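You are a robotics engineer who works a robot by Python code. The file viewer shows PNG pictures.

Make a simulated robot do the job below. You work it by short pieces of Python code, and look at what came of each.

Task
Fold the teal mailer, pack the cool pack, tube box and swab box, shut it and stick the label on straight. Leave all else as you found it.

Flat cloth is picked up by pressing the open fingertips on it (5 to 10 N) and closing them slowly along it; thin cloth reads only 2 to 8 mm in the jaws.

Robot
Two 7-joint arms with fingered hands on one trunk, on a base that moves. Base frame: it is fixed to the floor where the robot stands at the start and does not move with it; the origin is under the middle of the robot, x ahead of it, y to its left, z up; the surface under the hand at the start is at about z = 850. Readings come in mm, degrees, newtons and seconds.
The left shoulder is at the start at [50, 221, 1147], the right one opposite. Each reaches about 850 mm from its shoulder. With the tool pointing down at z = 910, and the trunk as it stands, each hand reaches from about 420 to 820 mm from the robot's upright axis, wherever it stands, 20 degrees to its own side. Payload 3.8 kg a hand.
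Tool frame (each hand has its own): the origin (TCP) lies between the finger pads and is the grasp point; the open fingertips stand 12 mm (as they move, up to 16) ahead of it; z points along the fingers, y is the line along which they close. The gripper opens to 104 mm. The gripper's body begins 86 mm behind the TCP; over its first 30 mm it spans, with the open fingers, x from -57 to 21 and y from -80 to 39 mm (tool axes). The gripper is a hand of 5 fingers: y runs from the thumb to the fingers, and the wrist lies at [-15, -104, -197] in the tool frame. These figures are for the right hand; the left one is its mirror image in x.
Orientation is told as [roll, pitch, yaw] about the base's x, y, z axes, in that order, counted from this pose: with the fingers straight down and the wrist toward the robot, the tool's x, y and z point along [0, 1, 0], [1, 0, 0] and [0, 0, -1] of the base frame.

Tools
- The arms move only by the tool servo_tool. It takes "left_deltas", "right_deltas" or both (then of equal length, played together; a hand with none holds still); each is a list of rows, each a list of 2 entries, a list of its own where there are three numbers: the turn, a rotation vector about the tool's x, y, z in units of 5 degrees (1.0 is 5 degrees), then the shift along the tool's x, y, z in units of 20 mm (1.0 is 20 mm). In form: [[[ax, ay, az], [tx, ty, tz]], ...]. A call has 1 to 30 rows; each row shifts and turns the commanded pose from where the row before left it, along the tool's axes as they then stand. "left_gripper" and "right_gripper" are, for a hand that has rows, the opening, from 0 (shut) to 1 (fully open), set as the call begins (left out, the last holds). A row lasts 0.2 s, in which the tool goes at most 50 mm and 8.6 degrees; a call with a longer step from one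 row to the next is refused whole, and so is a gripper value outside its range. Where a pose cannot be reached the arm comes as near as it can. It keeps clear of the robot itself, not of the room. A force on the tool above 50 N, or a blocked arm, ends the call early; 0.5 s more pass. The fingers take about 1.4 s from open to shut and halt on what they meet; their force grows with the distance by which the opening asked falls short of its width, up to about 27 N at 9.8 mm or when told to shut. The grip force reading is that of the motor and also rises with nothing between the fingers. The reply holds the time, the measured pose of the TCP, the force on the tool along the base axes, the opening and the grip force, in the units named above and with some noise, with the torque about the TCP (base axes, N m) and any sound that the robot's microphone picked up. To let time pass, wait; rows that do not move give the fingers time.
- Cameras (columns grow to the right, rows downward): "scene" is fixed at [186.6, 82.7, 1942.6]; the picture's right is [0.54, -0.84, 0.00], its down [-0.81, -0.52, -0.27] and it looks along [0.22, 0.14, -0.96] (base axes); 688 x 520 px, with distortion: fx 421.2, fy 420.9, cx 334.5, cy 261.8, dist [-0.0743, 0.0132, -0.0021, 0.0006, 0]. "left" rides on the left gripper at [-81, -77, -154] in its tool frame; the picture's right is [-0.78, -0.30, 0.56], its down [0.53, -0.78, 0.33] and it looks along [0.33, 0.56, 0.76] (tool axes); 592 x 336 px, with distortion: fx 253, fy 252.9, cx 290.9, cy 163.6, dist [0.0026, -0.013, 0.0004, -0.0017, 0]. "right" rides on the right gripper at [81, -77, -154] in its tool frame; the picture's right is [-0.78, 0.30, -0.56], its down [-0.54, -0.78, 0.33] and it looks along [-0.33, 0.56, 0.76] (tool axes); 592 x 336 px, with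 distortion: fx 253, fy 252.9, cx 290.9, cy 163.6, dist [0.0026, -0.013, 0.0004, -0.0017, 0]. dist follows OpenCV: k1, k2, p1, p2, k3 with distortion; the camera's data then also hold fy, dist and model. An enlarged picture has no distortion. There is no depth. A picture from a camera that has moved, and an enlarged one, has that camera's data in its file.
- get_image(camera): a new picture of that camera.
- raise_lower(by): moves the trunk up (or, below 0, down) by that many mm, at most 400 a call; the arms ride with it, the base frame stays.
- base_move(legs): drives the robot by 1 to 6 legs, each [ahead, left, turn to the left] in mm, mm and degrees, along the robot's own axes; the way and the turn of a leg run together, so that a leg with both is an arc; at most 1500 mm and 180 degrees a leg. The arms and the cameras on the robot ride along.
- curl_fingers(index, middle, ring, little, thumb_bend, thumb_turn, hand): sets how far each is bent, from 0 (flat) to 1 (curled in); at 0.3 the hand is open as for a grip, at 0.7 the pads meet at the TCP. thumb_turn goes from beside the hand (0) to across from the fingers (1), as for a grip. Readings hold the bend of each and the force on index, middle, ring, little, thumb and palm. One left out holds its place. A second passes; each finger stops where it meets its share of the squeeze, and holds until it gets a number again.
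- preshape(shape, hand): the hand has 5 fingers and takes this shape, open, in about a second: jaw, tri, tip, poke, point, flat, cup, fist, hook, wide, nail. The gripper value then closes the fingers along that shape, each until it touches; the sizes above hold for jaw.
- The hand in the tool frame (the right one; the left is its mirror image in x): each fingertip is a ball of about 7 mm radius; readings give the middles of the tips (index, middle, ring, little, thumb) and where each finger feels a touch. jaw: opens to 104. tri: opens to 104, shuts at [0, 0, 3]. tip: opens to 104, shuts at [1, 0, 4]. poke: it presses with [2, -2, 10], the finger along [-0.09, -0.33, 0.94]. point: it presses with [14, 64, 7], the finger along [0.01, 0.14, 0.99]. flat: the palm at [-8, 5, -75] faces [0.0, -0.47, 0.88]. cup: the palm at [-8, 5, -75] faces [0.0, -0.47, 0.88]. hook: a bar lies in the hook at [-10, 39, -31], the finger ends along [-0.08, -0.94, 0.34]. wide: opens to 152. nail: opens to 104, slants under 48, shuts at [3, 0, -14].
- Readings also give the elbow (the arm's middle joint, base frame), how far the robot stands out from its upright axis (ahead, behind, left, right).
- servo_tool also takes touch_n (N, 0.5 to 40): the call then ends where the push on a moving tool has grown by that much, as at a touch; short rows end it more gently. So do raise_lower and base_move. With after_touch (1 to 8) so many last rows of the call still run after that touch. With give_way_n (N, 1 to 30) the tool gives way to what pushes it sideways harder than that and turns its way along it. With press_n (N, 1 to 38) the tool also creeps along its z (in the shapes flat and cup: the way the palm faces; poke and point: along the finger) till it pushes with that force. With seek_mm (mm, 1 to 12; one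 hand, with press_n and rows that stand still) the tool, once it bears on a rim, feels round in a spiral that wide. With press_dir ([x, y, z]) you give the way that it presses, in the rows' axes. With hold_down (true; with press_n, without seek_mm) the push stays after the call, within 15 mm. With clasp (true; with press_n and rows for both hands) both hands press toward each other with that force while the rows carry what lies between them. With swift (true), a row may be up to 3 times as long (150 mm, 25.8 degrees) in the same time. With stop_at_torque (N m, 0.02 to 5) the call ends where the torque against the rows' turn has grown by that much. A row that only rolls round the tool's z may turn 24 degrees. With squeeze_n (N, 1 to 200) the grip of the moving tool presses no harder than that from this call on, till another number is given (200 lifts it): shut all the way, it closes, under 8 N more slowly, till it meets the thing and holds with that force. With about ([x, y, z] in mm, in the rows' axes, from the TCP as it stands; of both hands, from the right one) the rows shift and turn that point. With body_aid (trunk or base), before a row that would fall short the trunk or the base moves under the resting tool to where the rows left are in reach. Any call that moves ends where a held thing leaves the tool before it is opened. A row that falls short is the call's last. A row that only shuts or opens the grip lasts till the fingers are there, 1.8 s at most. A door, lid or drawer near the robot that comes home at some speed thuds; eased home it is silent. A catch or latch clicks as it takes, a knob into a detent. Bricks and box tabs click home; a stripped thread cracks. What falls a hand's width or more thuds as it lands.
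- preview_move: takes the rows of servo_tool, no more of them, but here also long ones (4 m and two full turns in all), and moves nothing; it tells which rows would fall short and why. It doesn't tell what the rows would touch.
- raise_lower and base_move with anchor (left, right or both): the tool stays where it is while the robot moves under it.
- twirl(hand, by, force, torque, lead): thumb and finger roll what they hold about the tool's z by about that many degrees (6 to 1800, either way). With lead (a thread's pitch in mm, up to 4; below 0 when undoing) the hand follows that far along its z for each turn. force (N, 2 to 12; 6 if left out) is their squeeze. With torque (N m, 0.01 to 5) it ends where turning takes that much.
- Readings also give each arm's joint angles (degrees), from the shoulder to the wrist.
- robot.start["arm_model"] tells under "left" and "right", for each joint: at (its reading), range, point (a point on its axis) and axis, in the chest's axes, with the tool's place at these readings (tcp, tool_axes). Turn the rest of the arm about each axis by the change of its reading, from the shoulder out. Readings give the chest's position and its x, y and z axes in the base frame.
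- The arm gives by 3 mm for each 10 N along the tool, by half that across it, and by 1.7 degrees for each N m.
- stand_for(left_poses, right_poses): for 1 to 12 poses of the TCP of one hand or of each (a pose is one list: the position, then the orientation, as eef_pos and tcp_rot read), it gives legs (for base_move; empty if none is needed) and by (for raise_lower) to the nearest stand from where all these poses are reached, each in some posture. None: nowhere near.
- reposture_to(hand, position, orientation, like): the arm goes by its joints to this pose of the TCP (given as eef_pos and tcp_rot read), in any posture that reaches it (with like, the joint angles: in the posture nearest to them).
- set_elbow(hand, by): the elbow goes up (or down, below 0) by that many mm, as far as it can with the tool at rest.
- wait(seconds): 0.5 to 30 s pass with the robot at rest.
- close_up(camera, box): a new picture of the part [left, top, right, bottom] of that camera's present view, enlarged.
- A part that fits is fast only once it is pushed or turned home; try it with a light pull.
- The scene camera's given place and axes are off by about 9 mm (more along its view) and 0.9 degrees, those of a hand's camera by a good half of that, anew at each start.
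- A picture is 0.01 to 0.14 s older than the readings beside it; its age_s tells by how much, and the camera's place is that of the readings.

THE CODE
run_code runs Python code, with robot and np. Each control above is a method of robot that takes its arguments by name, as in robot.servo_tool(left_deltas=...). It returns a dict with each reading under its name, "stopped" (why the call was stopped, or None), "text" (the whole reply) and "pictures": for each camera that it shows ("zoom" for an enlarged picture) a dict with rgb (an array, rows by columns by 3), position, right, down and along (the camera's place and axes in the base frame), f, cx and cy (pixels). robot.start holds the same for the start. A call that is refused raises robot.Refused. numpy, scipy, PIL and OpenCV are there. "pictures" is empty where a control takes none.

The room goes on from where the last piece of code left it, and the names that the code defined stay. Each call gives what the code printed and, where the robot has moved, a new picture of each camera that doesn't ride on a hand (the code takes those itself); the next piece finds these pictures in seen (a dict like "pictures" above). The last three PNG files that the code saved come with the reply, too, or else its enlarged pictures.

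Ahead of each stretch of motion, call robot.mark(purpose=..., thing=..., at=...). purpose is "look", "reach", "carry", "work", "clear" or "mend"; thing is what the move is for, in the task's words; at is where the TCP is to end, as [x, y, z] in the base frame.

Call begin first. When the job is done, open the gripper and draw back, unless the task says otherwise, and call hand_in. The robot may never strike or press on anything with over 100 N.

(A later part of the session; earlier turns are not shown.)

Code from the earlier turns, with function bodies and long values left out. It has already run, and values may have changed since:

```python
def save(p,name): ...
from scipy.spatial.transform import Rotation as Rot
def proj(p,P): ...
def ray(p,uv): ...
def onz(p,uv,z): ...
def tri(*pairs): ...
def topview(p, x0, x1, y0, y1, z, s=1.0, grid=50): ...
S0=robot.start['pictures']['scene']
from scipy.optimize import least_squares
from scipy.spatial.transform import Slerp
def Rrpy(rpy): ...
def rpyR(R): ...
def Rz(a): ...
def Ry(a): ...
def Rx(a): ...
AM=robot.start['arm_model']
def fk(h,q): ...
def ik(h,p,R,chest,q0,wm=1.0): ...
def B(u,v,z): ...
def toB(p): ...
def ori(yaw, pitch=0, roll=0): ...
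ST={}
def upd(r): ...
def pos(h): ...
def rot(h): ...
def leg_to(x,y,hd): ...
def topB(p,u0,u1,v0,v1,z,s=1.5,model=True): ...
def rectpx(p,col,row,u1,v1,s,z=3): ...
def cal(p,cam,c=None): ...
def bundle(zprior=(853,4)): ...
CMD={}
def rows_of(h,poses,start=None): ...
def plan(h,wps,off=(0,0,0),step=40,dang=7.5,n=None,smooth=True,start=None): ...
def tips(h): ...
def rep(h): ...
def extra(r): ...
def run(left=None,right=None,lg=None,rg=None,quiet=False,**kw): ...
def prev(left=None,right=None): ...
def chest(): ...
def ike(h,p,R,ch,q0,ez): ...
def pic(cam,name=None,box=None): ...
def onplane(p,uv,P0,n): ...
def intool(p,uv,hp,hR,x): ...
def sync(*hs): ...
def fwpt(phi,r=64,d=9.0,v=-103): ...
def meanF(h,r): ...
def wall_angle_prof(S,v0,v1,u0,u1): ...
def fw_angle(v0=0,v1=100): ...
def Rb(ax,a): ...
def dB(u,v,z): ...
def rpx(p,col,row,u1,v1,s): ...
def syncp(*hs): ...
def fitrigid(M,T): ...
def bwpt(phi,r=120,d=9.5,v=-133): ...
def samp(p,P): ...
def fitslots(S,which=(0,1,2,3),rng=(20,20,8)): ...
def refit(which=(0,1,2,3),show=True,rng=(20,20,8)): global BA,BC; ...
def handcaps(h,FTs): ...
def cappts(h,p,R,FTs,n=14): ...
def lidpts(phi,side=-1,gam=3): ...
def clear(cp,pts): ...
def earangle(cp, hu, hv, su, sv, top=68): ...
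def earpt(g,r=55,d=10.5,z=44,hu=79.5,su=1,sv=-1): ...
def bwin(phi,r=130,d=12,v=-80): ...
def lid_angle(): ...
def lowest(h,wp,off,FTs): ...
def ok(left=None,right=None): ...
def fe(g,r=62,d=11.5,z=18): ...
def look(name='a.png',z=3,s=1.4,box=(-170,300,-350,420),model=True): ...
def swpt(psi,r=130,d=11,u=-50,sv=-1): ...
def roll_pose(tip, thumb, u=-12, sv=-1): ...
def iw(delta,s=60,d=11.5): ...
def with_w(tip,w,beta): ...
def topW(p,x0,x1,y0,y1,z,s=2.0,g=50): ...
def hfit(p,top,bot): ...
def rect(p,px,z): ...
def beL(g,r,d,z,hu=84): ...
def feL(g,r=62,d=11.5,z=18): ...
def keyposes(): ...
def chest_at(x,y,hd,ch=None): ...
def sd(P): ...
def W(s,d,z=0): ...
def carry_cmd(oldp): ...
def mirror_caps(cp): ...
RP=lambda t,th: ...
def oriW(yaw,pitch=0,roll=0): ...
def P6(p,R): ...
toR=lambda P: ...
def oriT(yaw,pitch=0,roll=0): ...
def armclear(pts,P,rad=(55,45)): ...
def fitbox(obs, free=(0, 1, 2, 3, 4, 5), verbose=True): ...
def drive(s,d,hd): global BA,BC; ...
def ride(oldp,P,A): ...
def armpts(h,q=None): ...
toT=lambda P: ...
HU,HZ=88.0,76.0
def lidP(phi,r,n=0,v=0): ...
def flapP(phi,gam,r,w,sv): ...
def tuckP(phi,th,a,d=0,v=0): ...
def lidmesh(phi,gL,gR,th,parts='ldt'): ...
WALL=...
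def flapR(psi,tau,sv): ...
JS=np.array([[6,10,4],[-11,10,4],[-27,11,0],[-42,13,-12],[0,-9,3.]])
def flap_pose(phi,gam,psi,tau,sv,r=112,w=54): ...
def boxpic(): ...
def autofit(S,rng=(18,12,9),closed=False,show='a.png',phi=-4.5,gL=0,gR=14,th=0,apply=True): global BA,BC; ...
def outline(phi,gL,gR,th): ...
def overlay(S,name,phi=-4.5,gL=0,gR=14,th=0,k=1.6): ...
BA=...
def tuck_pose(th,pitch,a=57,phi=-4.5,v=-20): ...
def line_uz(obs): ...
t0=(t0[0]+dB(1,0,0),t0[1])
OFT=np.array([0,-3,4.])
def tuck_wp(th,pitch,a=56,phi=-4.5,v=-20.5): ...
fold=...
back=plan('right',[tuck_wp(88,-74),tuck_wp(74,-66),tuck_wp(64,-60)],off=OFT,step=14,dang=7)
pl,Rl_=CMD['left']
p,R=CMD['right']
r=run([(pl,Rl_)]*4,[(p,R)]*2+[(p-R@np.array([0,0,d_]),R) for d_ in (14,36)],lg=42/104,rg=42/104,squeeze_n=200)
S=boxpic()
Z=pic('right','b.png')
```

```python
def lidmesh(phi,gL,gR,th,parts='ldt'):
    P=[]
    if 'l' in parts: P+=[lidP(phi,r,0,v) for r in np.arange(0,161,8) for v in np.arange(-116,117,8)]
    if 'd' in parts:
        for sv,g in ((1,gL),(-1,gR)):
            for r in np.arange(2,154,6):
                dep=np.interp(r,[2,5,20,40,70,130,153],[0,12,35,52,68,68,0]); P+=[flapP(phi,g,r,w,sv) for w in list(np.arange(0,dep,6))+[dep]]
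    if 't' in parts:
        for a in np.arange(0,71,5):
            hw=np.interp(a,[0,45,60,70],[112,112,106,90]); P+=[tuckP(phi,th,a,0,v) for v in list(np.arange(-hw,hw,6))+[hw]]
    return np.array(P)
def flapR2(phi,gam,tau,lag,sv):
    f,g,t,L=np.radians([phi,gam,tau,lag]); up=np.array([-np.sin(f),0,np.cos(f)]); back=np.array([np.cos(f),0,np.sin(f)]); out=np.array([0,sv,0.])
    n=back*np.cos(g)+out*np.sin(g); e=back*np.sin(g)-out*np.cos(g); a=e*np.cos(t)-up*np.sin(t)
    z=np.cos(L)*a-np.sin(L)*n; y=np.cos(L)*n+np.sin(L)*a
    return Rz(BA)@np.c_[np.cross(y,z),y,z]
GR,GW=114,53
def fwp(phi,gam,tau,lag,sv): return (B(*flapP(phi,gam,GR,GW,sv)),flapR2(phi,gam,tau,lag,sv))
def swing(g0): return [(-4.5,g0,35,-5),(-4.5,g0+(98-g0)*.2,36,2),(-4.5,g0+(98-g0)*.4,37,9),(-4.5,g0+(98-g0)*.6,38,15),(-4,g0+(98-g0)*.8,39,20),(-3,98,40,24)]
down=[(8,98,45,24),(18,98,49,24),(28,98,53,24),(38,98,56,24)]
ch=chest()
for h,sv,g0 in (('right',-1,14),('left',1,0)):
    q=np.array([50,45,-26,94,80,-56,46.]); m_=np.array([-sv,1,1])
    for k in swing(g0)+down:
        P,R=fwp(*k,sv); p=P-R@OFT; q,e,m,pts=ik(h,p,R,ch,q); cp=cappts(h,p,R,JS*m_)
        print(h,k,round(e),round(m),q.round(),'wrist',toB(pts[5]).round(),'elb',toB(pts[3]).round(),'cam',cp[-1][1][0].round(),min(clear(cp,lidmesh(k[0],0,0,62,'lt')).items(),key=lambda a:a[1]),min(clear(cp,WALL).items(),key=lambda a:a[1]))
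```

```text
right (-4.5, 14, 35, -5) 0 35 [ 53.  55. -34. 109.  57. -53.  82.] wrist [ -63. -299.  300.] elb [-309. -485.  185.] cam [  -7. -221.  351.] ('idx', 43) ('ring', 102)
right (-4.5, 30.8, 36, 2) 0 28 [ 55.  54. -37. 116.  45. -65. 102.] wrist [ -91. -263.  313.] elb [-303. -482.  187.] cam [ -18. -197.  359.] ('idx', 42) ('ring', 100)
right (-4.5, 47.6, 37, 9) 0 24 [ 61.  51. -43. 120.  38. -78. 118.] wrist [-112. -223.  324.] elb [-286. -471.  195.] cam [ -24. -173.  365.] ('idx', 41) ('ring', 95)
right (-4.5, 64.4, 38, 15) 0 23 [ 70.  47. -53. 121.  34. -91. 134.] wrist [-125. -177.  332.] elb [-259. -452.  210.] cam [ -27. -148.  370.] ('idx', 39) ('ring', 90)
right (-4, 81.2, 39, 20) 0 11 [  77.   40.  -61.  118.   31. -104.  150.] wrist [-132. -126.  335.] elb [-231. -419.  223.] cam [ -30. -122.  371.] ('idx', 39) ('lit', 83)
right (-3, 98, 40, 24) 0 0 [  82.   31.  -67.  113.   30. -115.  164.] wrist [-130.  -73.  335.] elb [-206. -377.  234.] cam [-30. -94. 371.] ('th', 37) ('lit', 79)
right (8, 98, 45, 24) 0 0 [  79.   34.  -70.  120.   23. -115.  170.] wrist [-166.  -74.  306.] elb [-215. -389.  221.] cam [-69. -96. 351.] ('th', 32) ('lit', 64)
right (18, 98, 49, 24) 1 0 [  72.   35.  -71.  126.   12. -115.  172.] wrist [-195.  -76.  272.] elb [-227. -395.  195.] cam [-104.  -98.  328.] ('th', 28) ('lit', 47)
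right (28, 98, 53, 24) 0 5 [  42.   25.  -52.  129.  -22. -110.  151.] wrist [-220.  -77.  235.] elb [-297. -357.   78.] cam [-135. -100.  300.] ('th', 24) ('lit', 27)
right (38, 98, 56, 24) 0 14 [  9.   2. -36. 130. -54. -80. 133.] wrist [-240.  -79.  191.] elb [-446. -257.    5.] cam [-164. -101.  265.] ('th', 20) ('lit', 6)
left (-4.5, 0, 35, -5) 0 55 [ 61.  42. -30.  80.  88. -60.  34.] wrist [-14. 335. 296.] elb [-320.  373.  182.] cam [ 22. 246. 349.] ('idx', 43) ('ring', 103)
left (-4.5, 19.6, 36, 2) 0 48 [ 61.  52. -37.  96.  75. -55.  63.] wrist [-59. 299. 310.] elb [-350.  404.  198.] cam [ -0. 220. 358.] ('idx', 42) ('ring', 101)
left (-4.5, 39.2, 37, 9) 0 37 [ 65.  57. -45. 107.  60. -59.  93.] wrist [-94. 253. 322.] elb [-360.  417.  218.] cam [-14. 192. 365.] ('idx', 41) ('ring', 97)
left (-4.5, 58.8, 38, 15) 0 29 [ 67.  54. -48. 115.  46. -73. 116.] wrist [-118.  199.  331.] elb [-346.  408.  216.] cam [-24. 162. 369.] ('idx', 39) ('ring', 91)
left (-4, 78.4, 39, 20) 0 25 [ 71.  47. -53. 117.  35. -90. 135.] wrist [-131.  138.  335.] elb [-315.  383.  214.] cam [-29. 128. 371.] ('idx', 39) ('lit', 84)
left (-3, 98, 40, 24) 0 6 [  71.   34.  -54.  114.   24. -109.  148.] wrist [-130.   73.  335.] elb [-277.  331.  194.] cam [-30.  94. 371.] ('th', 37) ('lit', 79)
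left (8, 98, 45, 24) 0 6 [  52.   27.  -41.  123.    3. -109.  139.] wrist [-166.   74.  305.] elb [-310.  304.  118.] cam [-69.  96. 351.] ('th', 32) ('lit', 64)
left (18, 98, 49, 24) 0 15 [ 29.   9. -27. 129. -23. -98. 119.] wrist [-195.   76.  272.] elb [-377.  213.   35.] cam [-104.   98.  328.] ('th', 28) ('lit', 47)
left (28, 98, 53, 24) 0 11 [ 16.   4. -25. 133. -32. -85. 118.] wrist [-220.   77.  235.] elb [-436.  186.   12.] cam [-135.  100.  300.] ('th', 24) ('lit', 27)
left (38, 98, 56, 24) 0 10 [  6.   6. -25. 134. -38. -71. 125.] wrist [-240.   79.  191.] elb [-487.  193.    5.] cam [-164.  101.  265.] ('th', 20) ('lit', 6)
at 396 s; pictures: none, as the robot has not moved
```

```python
def ikm(h,p,R,ch,q0):
    cp,cR=ch; pc=cR.T@(p-cp); Rc_=cR.T@R; rg=np.array(AM[h]['range'])
    def f(q):
        a,b,_=fk(h,q); mg=np.minimum(q-rg[:,0],rg[:,1]-q)
        return np.r_[a-pc,Rot.from_matrix(b@Rc_.T).as_rotvec()*300,0.08*np.maximum(35-mg,0)**2/35,0.002*(q-q0)]
    s=least_squares(f,np.clip(q0,rg[:,0]+1,rg[:,1]-1),bounds=(rg[:,0],rg[:,1]),max_nfev=80); q=s.x
    return q,np.linalg.norm(f(q)[:6]),np.min(np.minimum(q-rg[:,0],rg[:,1]-q)),fk(h,q)[2]@cR.T+cp
print(toB(np.r_[ST['robot x, y, heading'][:2],850]),ST['robot x, y, heading'][2]-BA)
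for phi,taus in ((-3,(15,28,40)),(18,(30,40,50)),(38,(48,56))):
    for tau in taus:
        out=[]
        for lag in (24,30):
            P,R=fwp(phi,97,tau,lag,-1); q,e,m,pts=ikm('right',P-R@OFT,R,ch,np.array([45,30,-45,120,0,-100,140.])); out.append((lag,round(e),round(m),q.round().tolist(),toB(pts[3]).round().tolist()))
        print(phi,tau,*out)
```

```text
[-535.7  -48.7    0. ] 4.063955520597563
-3 15 (24, 0, 23, [30.0, 3.0, -34.0, 121.0, -44.0, -90.0, 127.0], [-342.0, -258.0, 34.0]) (30, 0, 20, [28.0, 7.0, -32.0, 124.0, -36.0, -86.0, 127.0], [-345.0, -279.0, 32.0])
-3 28 (24, 0, 15, [34.0, -6.0, -28.0, 118.0, -40.0, -100.0, 115.0], [-323.0, -215.0, 49.0]) (30, 0, 17, [33.0, -2.0, -26.0, 122.0, -31.0, -98.0, 115.0], [-325.0, -232.0, 45.0])
-3 40 (24, 0, 2, [83.0, 32.0, -68.0, 113.0, 32.0, -113.0, 165.0], [-207.0, -383.0, 240.0]) (30, 0, 6, [77.0, 35.0, -61.0, 116.0, 30.0, -109.0, 161.0], [-219.0, -396.0, 219.0])
18 30 (24, 0, 17, [20.0, 8.0, -39.0, 127.0, -52.0, -85.0, 137.0], [-389.0, -286.0, 16.0]) (30, 0, 14, [21.0, 16.0, -39.0, 130.0, -43.0, -82.0, 140.0], [-382.0, -323.0, 23.0])
18 40 (24, 0, 17, [22.0, 1.0, -35.0, 127.0, -46.0, -92.0, 126.0], [-380.0, -251.0, 19.0]) (30, 0, 13, [20.0, 5.0, -32.0, 131.0, -37.0, -88.0, 126.0], [-384.0, -273.0, 17.0])
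18 50 (24, 0, 15, [25.0, -6.0, -30.0, 126.0, -42.0, -100.0, 116.0], [-364.0, -216.0, 29.0]) (30, 0, 15, [24.0, -2.0, -28.0, 129.0, -33.0, -98.0, 116.0], [-367.0, -234.0, 25.0])
38 48 (24, 0, 16, [7.0, 7.0, -38.0, 128.0, -60.0, -75.0, 143.0], [-450.0, -286.0, 5.0]) (30, 0, 13, [4.0, 10.0, -35.0, 131.0, -54.0, -68.0, 141.0], [-464.0, -300.0, 6.0])
38 56 (24, 0, 13, [13.0, 8.0, -38.0, 131.0, -50.0, -85.0, 136.0], [-424.0, -286.0, 8.0]) (30, 0, 10, [14.0, 16.0, -38.0, 134.0, -40.0, -83.0, 140.0], [-415.0, -326.0, 15.0])
at 396 s; pictures: none, as the robot has not moved
```

```python
def swing(g0): return [(-4.5,g0,28,-5),(-4.5,g0+(98-g0)*.2,28,2),(-4.5,g0+(98-g0)*.4,27,9),(-4.5,g0+(98-g0)*.6,27,15),(-4,g0+(98-g0)*.8,26,21),(-3,98,26,25)]
down=[(8,98,33,25),(18,98,40,25),(28,98,47,25),(38,98,53,25)]
syncp('left','right')
G0={'left':0,'right':14}; SV={'left':1,'right':-1}; AP={}
def slerp(R1,R2,t): return Slerp([0,1],Rot.from_matrix(np.array([R1,R2])))(t).as_matrix()
for h in ('left','right'):
    sv=SV[h]; P,R=fwp(*swing(G0[h])[0],sv); p=P-R@OFT; pre=p-R@np.array([0,0,42]); p0,R0_=CMD[h]
    if h=='left': wp=[(p0+dB(0,2,30),R0_,28),(B(-9,133,102),slerp(R0_,R,0.08),38),(B(15,200,160),slerp(R0_,R,0.5)),(pre+dB(-12,12,0),slerp(R0_,R,0.93)),(pre,R)]
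    else: wp=[(B(0,-70,287),slerp(R0_,R,0.15)),(B(10,-170,262),slerp(R0_,R,0.55)),(pre+dB(-14,-14,6),slerp(R0_,R,0.93)),(pre,R)]
    AP[h]=(wp,(p,R)); print(h,len(plan(h,wp,step=44,dang=8.2)))
N=15
APs={h:plan(h,AP[h][0],step=44,dang=8.2,n=N) for h in AP}
J40=np.array([[6,28,4],[-11,28,4],[-27,28,0],[-42,30,-13],[0,-28,3.]]); LM=lidmesh(-4.5,0,14,62)
for h in APs:
    print(h,[min(clear(cappts(h,p,R,J40*np.array([-SV[h],1,1])),np.r_[LM,WALL]).values()) for p,R in APs[h]])
seqs={h:APs[h]+[AP[h][1]]+[(P-R@OFT,R) for P,R in [fwp(*k,SV[h]) for k in swing(G0[h])[1:]+down]] for h in AP}
ok(seqs['left'],seqs['right'])
```

```text
left 15
right 10
left [7, 14, 23, 24, 18, 21, 22, 26, 26, 23, 17, 11, 15, 27, 26]
right [27, 29, 25, 23, 25, 30, 41, 55, 58, 47, 39, 35, 34, 37, 26]
25 rows: ['every row is in reach']
at 396 s; pictures: scene
```

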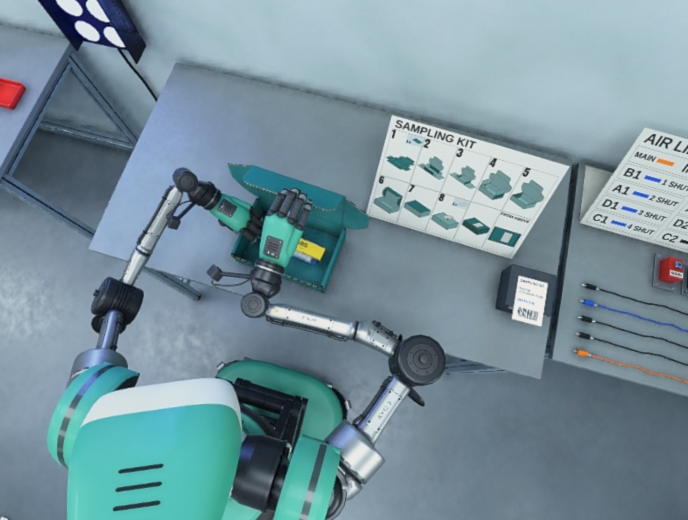

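```python
wp=AP['left'][0]; wp[2]=(wp[2][0]+dB(0,10,0),wp[2][1]); wp[3]=(wp[3][0]+dB(4,6,0),wp[3][1])
APs['left']=plan('left',wp,step=44,dang=8.2,n=16); APs['right']=plan('right',AP['right'][0],step=44,dang=8.2,n=13)
robot.mark(purpose='reach',thing='dust flaps of the lid',at=[float(x) for x in AP['right'][1][0]])
r=run(APs['left'],APs['right']); print(r.get('left_touch'),r.get('right_touch'))
S=boxpic(); autofit(S,(6,6,3),th=62); Z=pic('right','b.png'); L=pic('left','c.png')
```

```text
left t 400.0 tcpB [101.9 210.9 212.3] err [4.3 1.3 1. ] rot [-61.9   2.8  17.1] F(B) [ 0.7 -0.4  0.8] w 42.8 ff [0.0, 0.0, 0.0, 0.1, 0.0, 0.1] q [ 58.  37. -16.  74.  88. -69.  30.]
right t 400.0 tcpB [  72.4 -205.5  212.5] err [-2.6  1.1 -0.6] rot [60.6  2.1 -5.9] F(B) [ 0.3 -0.4  0.4] w 39.9 ff [0.0, 0.0, 0.0, 0.0, 0.0, 0.1] q [ 75.  74. -64. 112.  69. -32.  92.]
  >> left joints allow a turn about the tool's z of: [60.0, -90.0]
  >> right joints allow a turn about the tool's z of: [140.0, -20.0]
None None
autofit [ 0.  -0.2 -0. ] -0.24
at 400 s; pictures: scene, a.png, b.png, c.png
```

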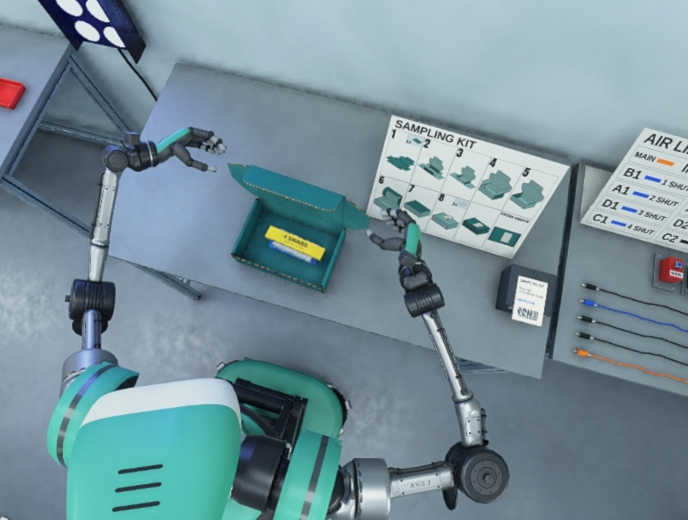

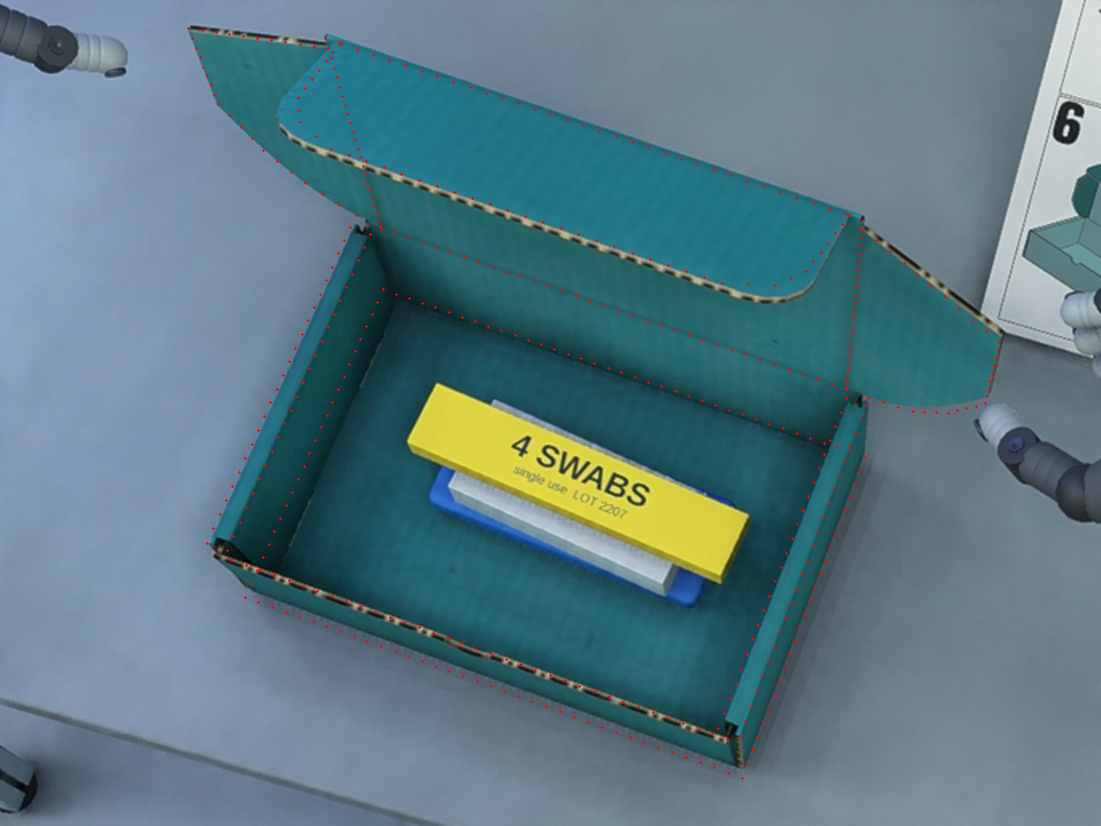

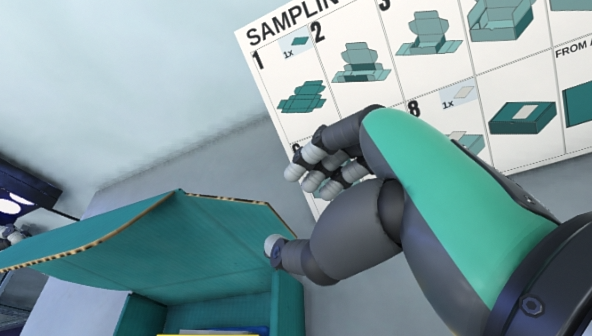

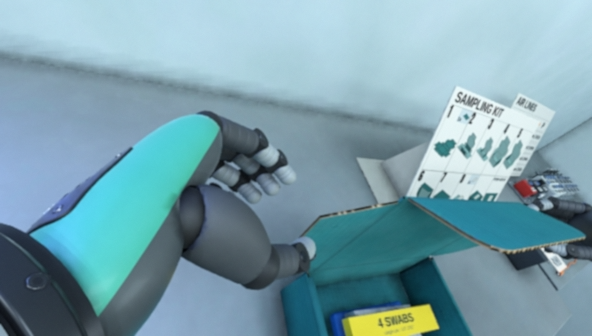

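```python
XL,e=tri((S,(190/1.6,28/1.6)),(L,(322,216))); print(toB(XL),e,flapP(-4.5,0,130,68,1))
XR,e=tri((S,(1003/1.6,334/1.6)),(Z,(266,203))); print(toB(XR),e,flapP(-4.5,14,130,68,-1))
X,e=tri((S,(864/1.6,217/1.6)),(Z,(180,189))); print(toB(X),e,lidP(-4.5,160,0,-116))
X,e=tri((S,(329/1.6,36/1.6)),(L,(404,197))); print(toB(X),e,lidP(-4.5,160,0,116))
if np.linalg.norm(toB(XL)-flapP(-4.5,0,130,68,1))<8 and np.linalg.norm(toB(XR)-flapP(-4.5,14,130,68,-1))<8:
    syncp('left','right')
    r=run(plan('left',[AP['left'][1]],n=3),plan('right',[AP['right'][1]],n=3),lg=30/104,rg=30/104); print(r.get('left_touch'),r.get('right_touch'))
    r=run([AP['left'][1]],[AP['right'][1]],lg=0.0,rg=0.0,squeeze_n=12); print(r.get('left_touch'),r.get('right_touch'))
    S=boxpic(); overlay(S,'a.png',th=62); Z=pic('right','b.png'); L=pic('left','c.png')
```

```text
[ 95.5 180.9 210. ] [0.9333998024291914, 0.9333998024293062] [ 98.2 184.  205.6]
[  84.8 -183.   211. ] [0.9576188758203055, 0.9576188758201992] [  81.8 -182.   206.9]
[ 100.7 -116.8  239.4] [0.5269008058305484, 0.5269008058305117] [ 100.6 -116.   235.5]
[ 98.8 113.  239.4] [1.3488787656493362, 1.348878765649401] [100.6 116.  235.5]
left t 401.0 tcpB [ 97.1 172.  188.5] err [-2.5 -1.  -2.9] rot [-61.4   2.9  17.2] F(B) [0.8 1.4 0.6] w 30.5 ff [0.0, 0.0, 0.1, 0.0, 0.0, 0.1] q [ 54.  36. -18.  80.  84. -65.  34.]
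right t 401.0 tcpB [  87.1 -171.5  191.4] err [ 1.  -0.  -1.1] rot [60.6  2.1 -5.9] F(B) [ 0.1 -0.2 -0.2] w 29.6 ff [0.0, 0.1, 0.0, 0.0, 0.1, 0.0] q [ 73.  67. -64. 110.  60. -33.  98.]
  >> left joints allow a turn about the tool's z of: [70.0, -100.0]
  >> right joints allow a turn about the tool's z of: [140.0, -20.0]
None None
left t 403.2 tcpB [ 97.1 172.1 188.6] err [-2.5 -0.9 -2.8] rot [-61.4   2.9  17.1] F(B) [ 0.5 -0.3  1.1] w 0.1 ff [8.1, 2.0, 2.6, 0.0, 11.9, 0.0] q [ 54.  36. -18.  80.  84. -65.  33.]
right t 403.2 tcpB [  86.7 -171.2  190.9] err [ 0.6  0.3 -1.6] rot [60.6  2.  -5.9] F(B) [0.3 0.8 0.5] w 0.4 ff [4.4, 2.7, 2.5, 0.1, 9.7, 0.0] q [ 73.  67. -64. 110.  59. -33.  98.]
  >> left joints allow a turn about the tool's z of: [70.0, -100.0]
  >> right joints allow a turn about the tool's z of: [140.0, -20.0]
[[-6.8, -0.9, 3.5], [11.4, -0.8, 2.7], [25.8, -2.1, 3.3], None, [0.2, -3.0, 3.1]] [[5.6, 0.1, 2.8], [-10.8, 0.8, 2.7], [-27.4, 1.1, 1.7], None, [-0.4, -2.3, 3.0]]
at 403 s; pictures: scene, a.png, b.png, c.png
```

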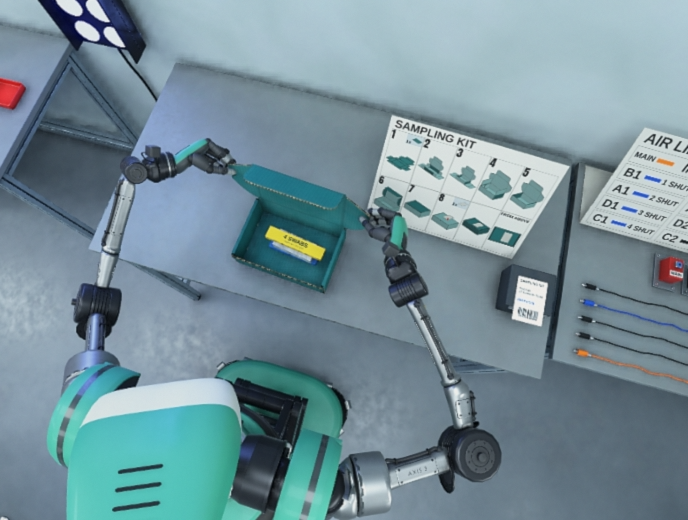

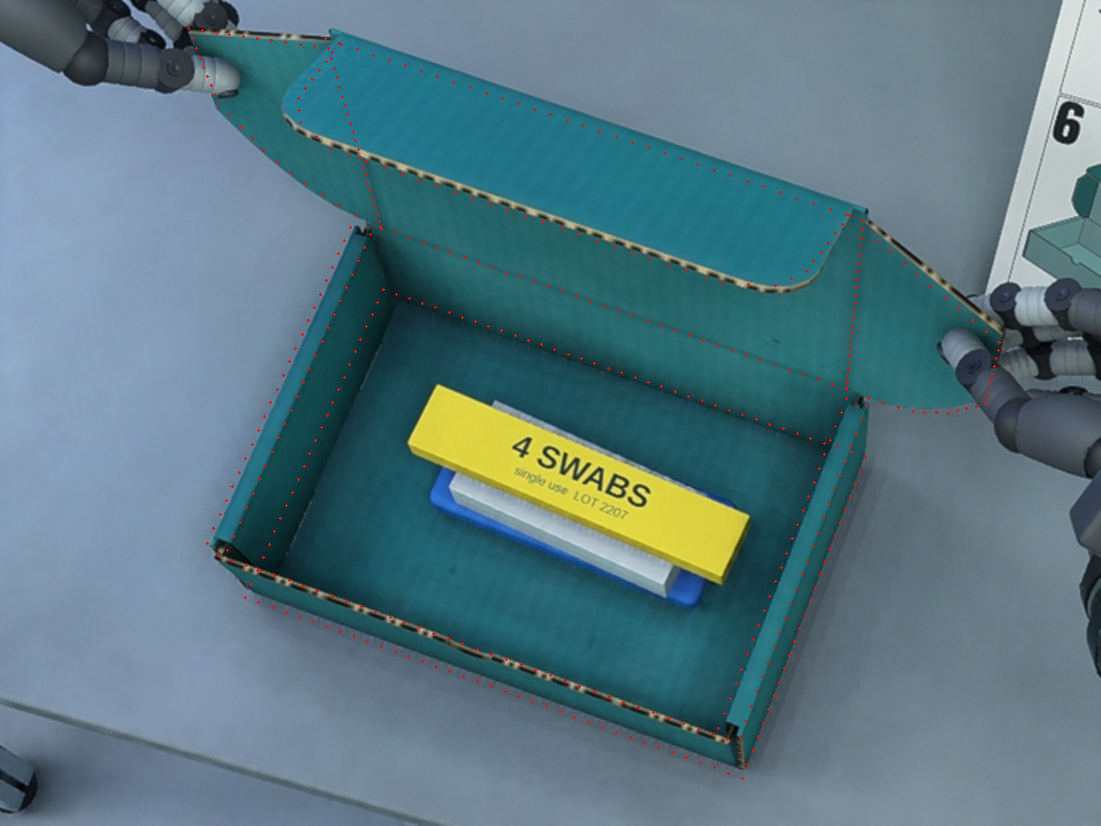

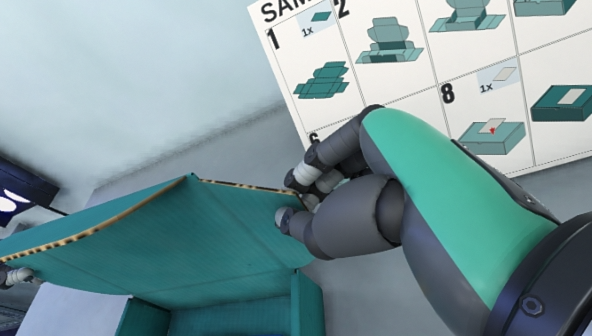

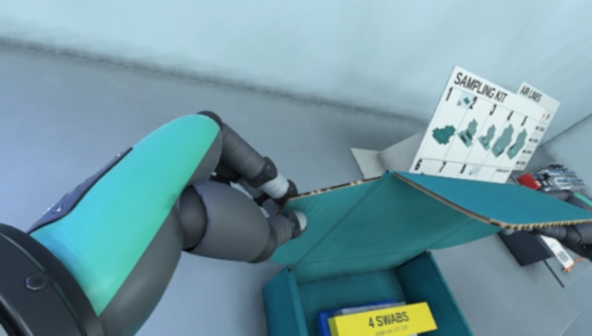

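```python
DV=dB(0,-1.5,0)
def fpath(h,keys,n): return plan(h,[(P+DV,R) for P,R in [fwp(*k,SV[h]) for k in keys]],off=OFT,n=n)
Lp=fpath('left',swing(0)[1:],12); Rp=fpath('right',swing(14)[1:],12)
robot.mark(purpose='work',thing='dust flaps of the lid',at=[float(x) for x in Rp[-1][0]])
if ok(Lp,Rp):
    r=run(Lp,Rp); print(r.get('left_touch'),r.get('right_touch'),r['left_moment'],r['right_moment'],toB(np.array(r['left_elbow'])),toB(np.array(r['right_elbow'])))
    S=boxpic(); overlay(S,'a.png',-3,98,98,62); Z=pic('right','b.png'); L=pic('left','c.png')
```

```text
12 rows: ['every row is in reach']
left t 406.2 tcpB [ 35.7 111.3 192.5] err [-3.2  0.1 -1.3] rot [-62.6  11.3  89. ] F(B) [-0.4  3.1 -0.5] w 0.1 ff [8.5, 3.6, 4.6, 0.0, 14.1, 0.0] q [  47.   24.  -39.  122.   -8. -102.  134.]
right t 406.2 tcpB [  41.6 -117.   194.6] err [ 2.7 -2.8  0.8] rot [ 62.8  11.3 -63.3] F(B) [ 0.3 -2.  -2.1] w 1.7 ff [5.4, 5.9, 3.2, 0.1, 11.7, 0.0] q [  76.   33.  -69.  119.   12. -112.  166.]
  >> left joints allow a turn about the tool's z of: [360.0, -30.0]
  >> right joints allow a turn about the tool's z of: [10.0, -360.0]
[[-5.8, -1.0, 5.7], [10.8, -0.8, 4.4], [27.5, -1.1, 2.6], None, [-0.1, -6.2, -1.3]] [[5.3, 0.8, 4.6], [-12.9, 2.8, 8.0], [-27.7, -0.7, 2.0], None, [0.1, -4.6, -0.6]] [0.16, 0.1, 0.04] [-0.17, 0.02, -0.02] [-320.   288.7   95. ] [-217.7 -387.2  206.9]
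at 406 s; pictures: scene, a.png, b.png, c.png
```

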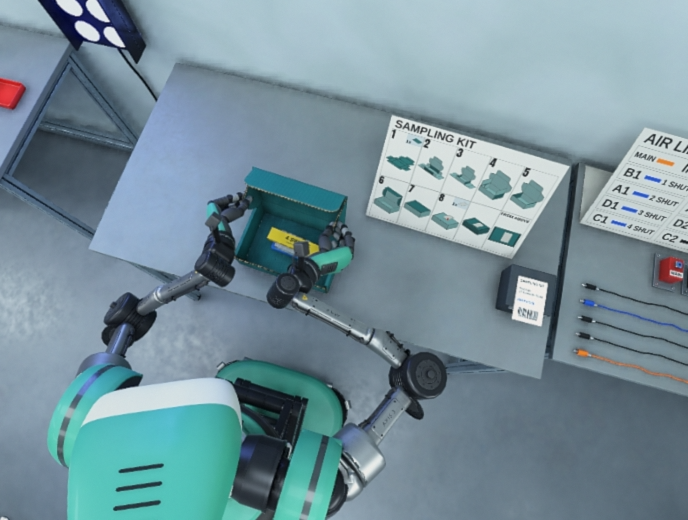

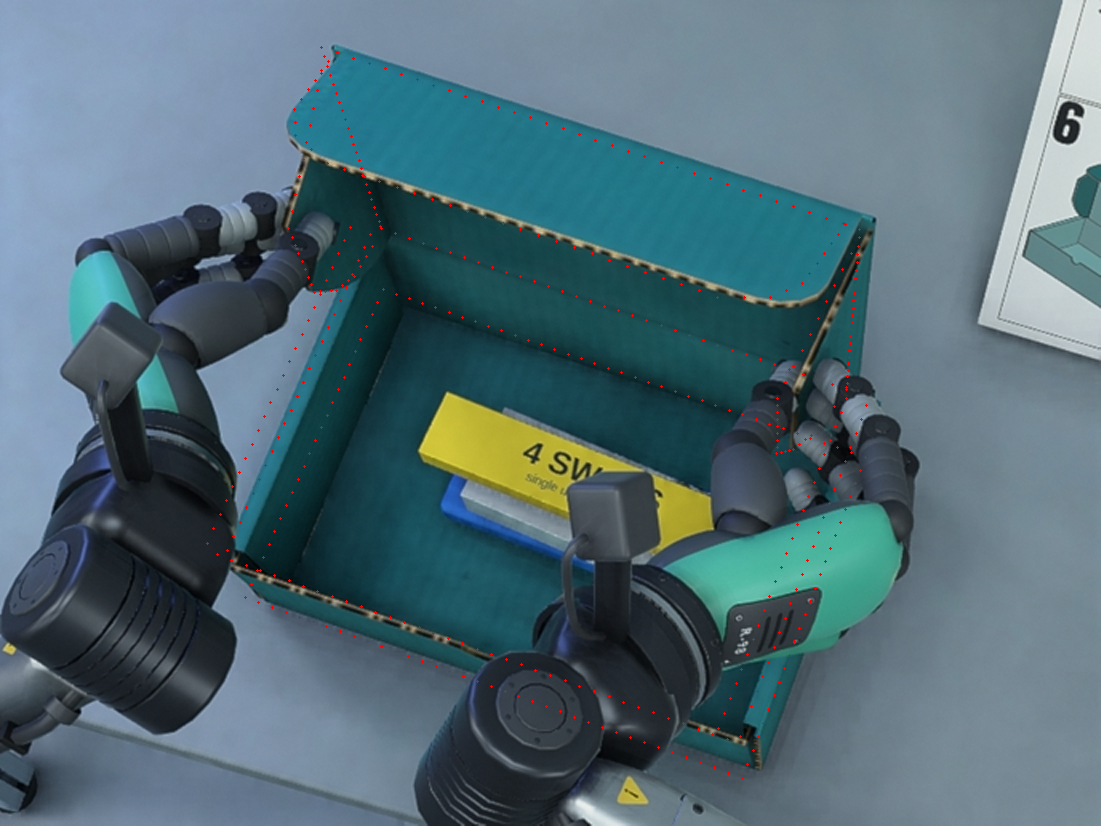

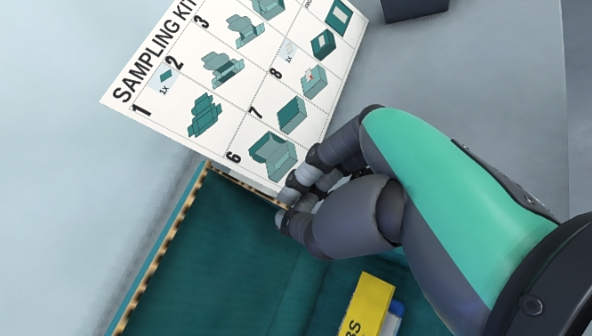

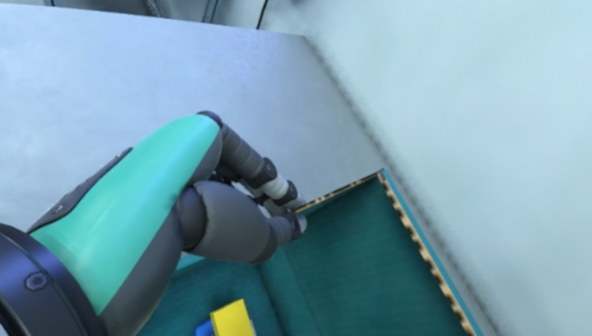

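```python
px=lambda q:np.array(q)/1.6
obs=[(S,(-84.5,123,76),px((237,566))),(S,(-84.5,-123,76),px((756,743))),(S,(87,122,78),px((379,240)))]
y=fitbox(obs,free=(0,1,5))
BC=B(y[0],y[1],0); BA+=y[5]
for nm,a,cam,b in [('L corner',(286,228),L,(295,211)),('L hinge top',(336,47),L,(383,170)),('R hinge top',(874,217),Z,(209,160)),('R corner',(797,392),Z,(289,206))]:
    X,e=tri((S,px(a)),(cam,b)); print(nm,toB(X),np.round(e,1))
for h in ('left','right'): print(h,toB(pos(h)+rot(h)@OFT),toB(tips(h))[[0,1,4]].tolist())
overlay(S,'a.png',-4,95,95,62)
```

```text
fit [-0.5 -9.9  0.   0.   0.   1.4] res mm [ 0.5  1.9 -0.7 -0.   0.3 -1.9]
L corner [ 28.8 114.2 212.7] [1. 1.]
L hinge top [100.4 115.4 237.7] [1.3 1.3]
R hinge top [  99.2 -115.8  235.8] [3.6 3.6]
R corner [  27.3 -105.9  216.2] [1.1 1.1]
left [ 41.7 116.1 191.3] [[46.22408799860517, 121.69604516196748, 195.58317504633055], [37.69952723821364, 122.56440529666038, 180.34677735793753], [39.415500348310154, 109.4348720683331, 193.7482994167067]]
right [  42.2 -104.1  193.4] [[46.1348167951226, -111.88519907903104, 196.20458529685038], [37.23193579690385, -112.50311215222345, 182.51820910132187], [39.44192270289654, -97.8886577193372, 195.11279839611143]]
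at 406 s; pictures: a.png
```

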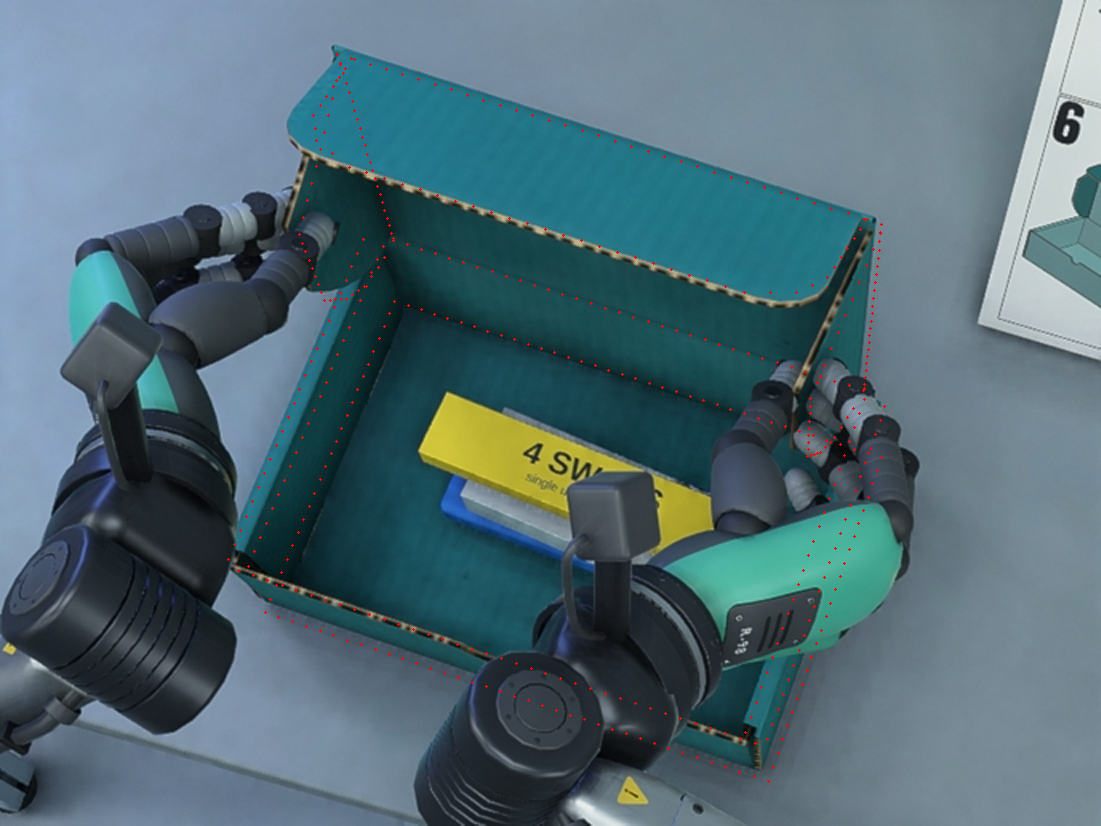

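```python
BC=B(0,2,0)
def rotH(Pb,dphi):
    a=np.radians(dphi); d=Pb-np.array([HU,0,HZ+1]); return np.array([HU+d[0]*np.cos(a)-d[2]*np.sin(a),Pb[1],HZ+1+d[0]*np.sin(a)+d[2]*np.cos(a)])
GC={h:toB(CMD[h][0]+CMD[h][1]@OFT) for h in CMD}; GM={h:toB(pos(h)+rot(h)@OFT) for h in CMD}; print(GC,GM)
GC['left']=GC['left']+np.array([0,-8,0]); 
def dpath(h,keys,n): return plan(h,[(B(*rotH(GC[h],f+4)),flapR2(f,98,t_,25 if h=='left' else 27,SV[h])) for f,t_ in keys],off=OFT,n=n)
keys=[(-2,27),(8,33),(18,40),(28,47),(38,53)]
Lp=[(CMD['left'][0]+dB(0,-5,0),CMD['left'][1])]+dpath('left',keys,8); Rp=[CMD['right']]+dpath('right',keys,8)
for h,ps in (('left',Lp),('right',Rp)):
    cp=cappts(h,*ps[-1],np.array(ST[h+'_fingertips'])); print(toB(ps[-1][0]),clear(cp,WALL),min(clear(cp,lidmesh(38,0,0,62,'lt')).items(),key=lambda a:a[1]))
if ok(Lp,Rp):
    robot.mark(purpose='work',thing='lid, drawn down with its dust flaps going inside',at=[float(x) for x in Rp[-1][0]])
    r=run(Lp[:5],Rp[:5]); print(r.get('left_touch'),r.get('right_touch'),toB(np.array(r['left_elbow'])),toB(np.array(r['right_elbow'])))
    S=boxpic(); overlay(S,'a.png',17,100,100,62); Z=pic('right','b.png'); L=pic('left','c.png')
```

```text
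{'left': array([ 45. , 113.9, 192.6]), 'right': array([  39.6, -103.3,  192.6])} {'left': array([ 41.7, 114.1, 191.3]), 'right': array([  42.2, -106.1,  193.4])}
[-24.1 110.1 134.3] {'idx': 51, 'mid': 34, 'ring': 20, 'lit': 8, 'th': 51, 'palmI': 66, 'palmL': 25, 'wrist': 92, 'cam': 168} ('th', 22)
[ -27.9 -107.5  130.7] {'idx': 46, 'mid': 30, 'ring': 16, 'lit': 4, 'th': 47, 'palmI': 62, 'palmL': 23, 'wrist': 93, 'cam': 166} ('th', 27)
9 rows: ['every row is in reach']
left t 407.6 tcpB [  1.9 110.6 173.5] err [-3.7  0.6  1.9] rot [-69.9  10.9  89.1] F(B) [-0.1  4.3  4.2] w 0.1 ff [13.3, 3.0, 2.2, 0.0, 14.3, 0.0] q [ 40.  28. -44. 130. -18. -99. 144.]
right t 407.6 tcpB [   6.6 -110.8  175.7] err [ 2.5 -3.3  3.3] rot [ 69.9  11.6 -59.2] F(B) [-0.2 -4.4  1.8] w 1.3 ff [11.9, 3.6, 1.2, 0.1, 12.3, 0.0] q [  61.   35.  -64.  128.   -5. -109.  164.]
  >> left joints allow a turn about the tool's z of: [170.0, -60.0]
  >> right joints allow a turn about the tool's z of: [40.0, -200.0]
[[-6.6, 0.1, 5.2], [11.2, 1.3, 5.8], [28.4, 1.6, 7.1], None, [-0.2, -8.0, -5.1]] [[5.9, 1.5, 5.4], [-11.1, 3.7, 9.1], [-27.0, 1.1, 5.0], None, [0.2, -6.6, -5.4]] [-344.5  316.2   78. ] [-260.2 -385.5  149.9]
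at 408 s; pictures: scene, a.png, b.png, c.png
```

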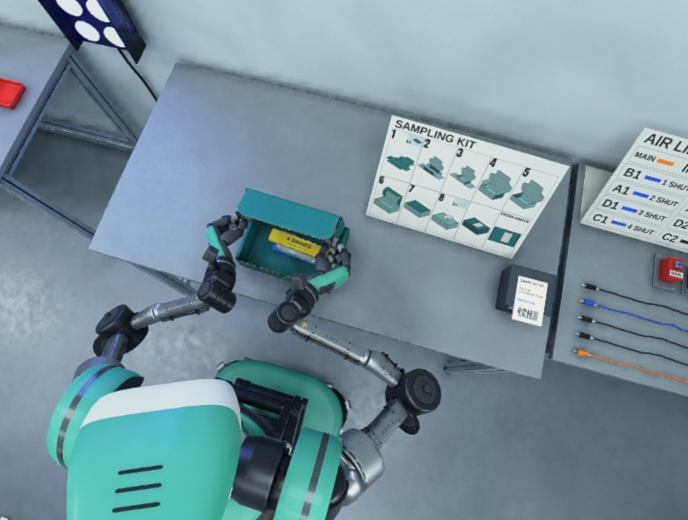

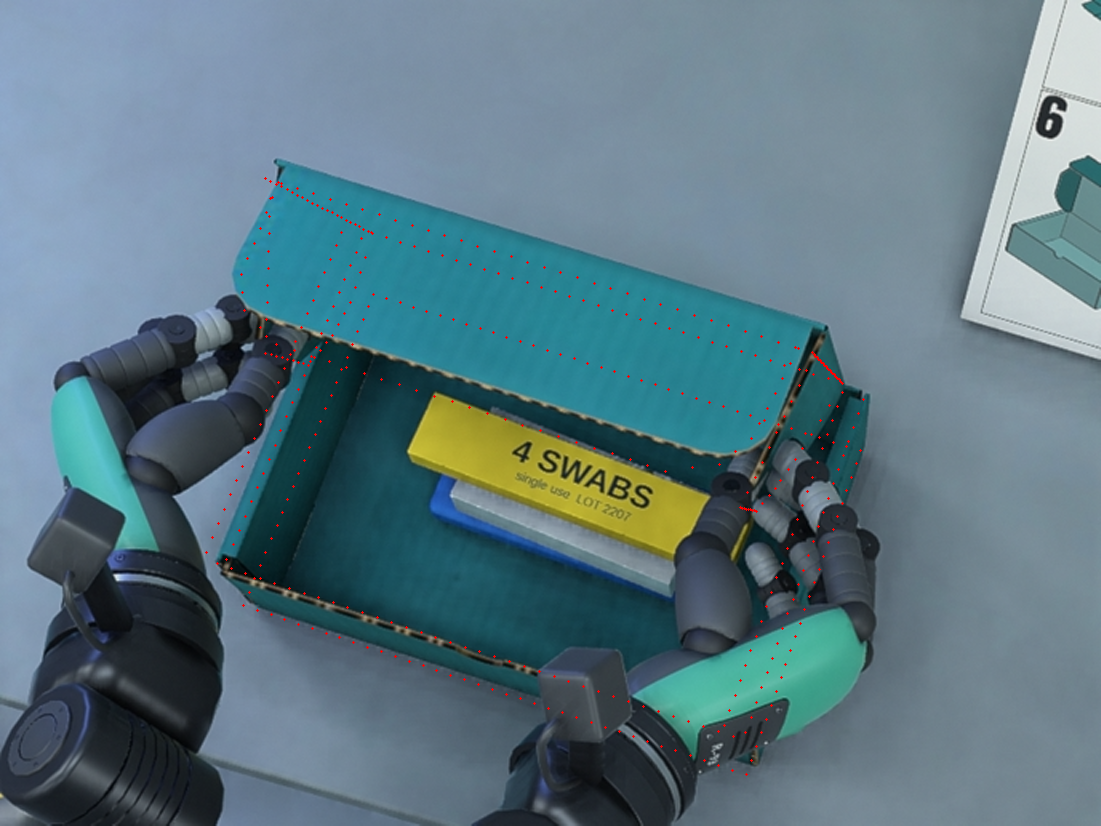

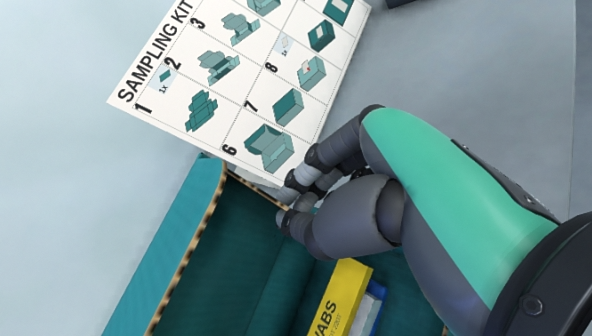

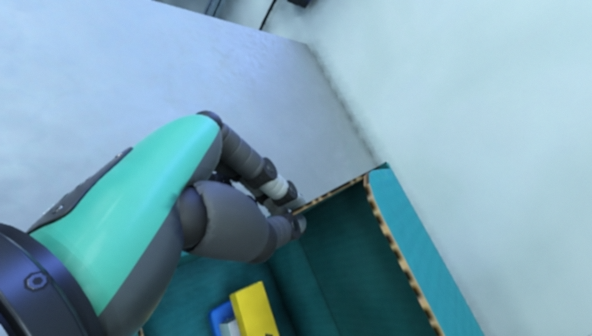

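```python
print(r['left_moment'],r['right_moment'],np.array(r['left_moment'])@Rz(BA),np.array(r['right_moment'])@Rz(BA))
for nm,a,cam,b in [('L hinge top',(278,161),L,(384,163)),('R hinge top',(826,327),Z,(203,153)),('R corner',(752,482),Z,(289,207)),('L corner',(247,332),L,(296,212))]:
    X,e=tri((S,px(a)),(cam,b)); print(nm,toB(X),np.round(e,1))
for h in ('left','right'): print(h,toB(pos(h)+rot(h)@OFT),toB(tips(h))[[0,1,4]].round(1).tolist())
c=proj(cal(S0,'scene'),B(50,-118,100)); S2=pic('scene','a.png',[c[0]-28,c[1]-21,c[0]+28,c[1]+21])
print(proj(Z,B(70,-118,80)),proj(L,B(70,118,80)))
Z2=pic('right','b.png',[220,190,400,292]); L2=pic('left','c.png',[190,190,370,292])
```

```text
[0.09, -0.16, 0.19] [-0.11, -0.17, -0.18] [ 0.  -0.2  0.2] [-0.1 -0.1 -0.2]
L hinge top [ 47.6 110.7 234.3] [0.8 0.8]
R hinge top [  49.7 -120.6  236. ] [2. 2.]
R corner [  -8.2 -109.4  196.8] [2.3 2.3]
L corner [-15.1 104.8 199.7] [3.1 3.1]
left [  4.7 106.5 172.7] [[8.5, 112.3, 177.4], [2.5, 112.6, 162.1], [1.8, 100.2, 173.6]]
right [   9.3 -106.7  175. ] [[13.7, -116.5, 178.9], [7.8, -114.9, 162.9], [7.2, -102.2, 176.2]]
[303.3 217.9] [281.7 214.6]
at 408 s; pictures: a.png, b.png, c.png
```

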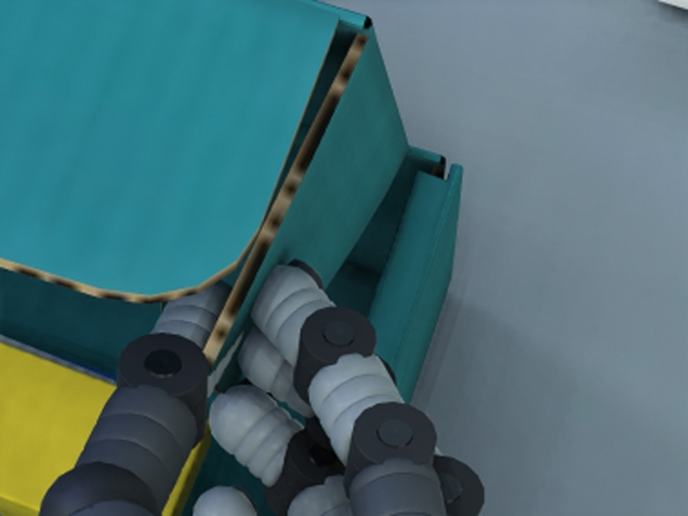

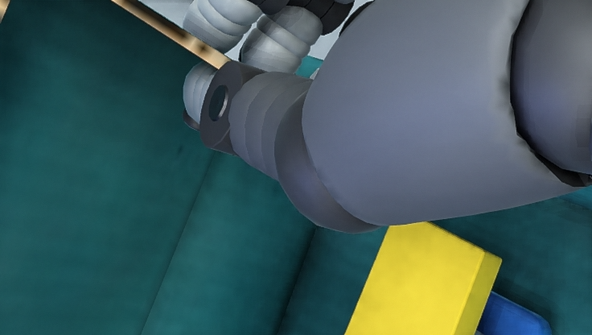

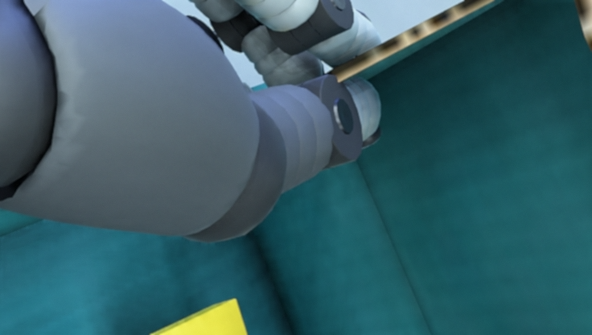

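```python
def dpath2(h,keys,n): return plan(h,[(B(*(rotH(GC[h],f+4)+np.array([0,dv,0]))),flapR2(f,98,t_,25 if h=='left' else 27,SV[h])) for f,t_,dv in keys],off=OFT,n=n)
Lp=dpath2('left',[(24,43,-1),(32,48,0),(39,53,3)],5); Rp=dpath2('right',[(24,43,-1),(32,48,-3),(39,53,-8)],5)
if ok(Lp,Rp):
    r=run(Lp,Rp); print(r.get('left_touch'),r.get('right_touch'),np.array(r['left_moment'])@Rz(BA),np.array(r['right_moment'])@Rz(BA),toB(np.array(r['left_elbow'])),toB(np.array(r['right_elbow'])))
    for h in ('left','right'): print(h,toB(tips(h)).round(1).tolist())
    S=boxpic(); overlay(S,'a.png',36,92,92,62); Z=pic('right','b.png'); L=pic('left','c.png')
```

```text
5 rows: ['every row is in reach']
left t 409.2 tcpB [-29.2 113.3 132.1] err [-4.1  0.2 -0.3] rot [-78.9  10.6  86.5] F(B) [-0.1  2.8  0.6] w 0.1 ff [12.7, 5.3, 0.0, 0.0, 16.4, 0.0] q [ 27.  35. -48. 134. -32. -88. 157.]
right t 409.2 tcpB [ -28.1 -117.4  134. ] err [ 0.7 -1.9  5.3] rot [ 79.7  10.6 -55.8] F(B) [-1.9 -3.   6.1] w 1.2 ff [5.6, 6.4, 0.0, 0.0, 12.6, 0.0] q [  45.   40.  -67.  133.  -26. -101.  170.]
  >> left joints allow a turn about the tool's z of: [190.0, -90.0]
  >> right joints allow a turn about the tool's z of: [80.0, -210.0]
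[[-6.4, -0.5, 6.0], [13.2, 3.7, 9.5], None, None, [-0.2, -5.4, -2.4]] [[4.6, 0.9, 4.7], [-13.8, 3.8, 9.8], None, None, [1.4, -4.9, -0.8]] [ 0.1 -0.2  0.2] [-0.1 -0.2 -0.1] [-401.8  345.3   61.7] [-313.6 -409.9  111.1]
left [[-23.0, 115.8, 137.0], [-25.4, 117.1, 118.7], [-37.0, 111.6, 106.4], [-49.7, 113.1, 93.8], [-29.5, 104.3, 132.2]]
right [[-21.8, -121.8, 138.6], [-24.4, -122.4, 121.8], [-33.8, -116.8, 106.9], [-48.4, -120.2, 94.9], [-27.9, -109.0, 135.8]]
at 409 s; pictures: scene, a.png, b.png, c.png
```

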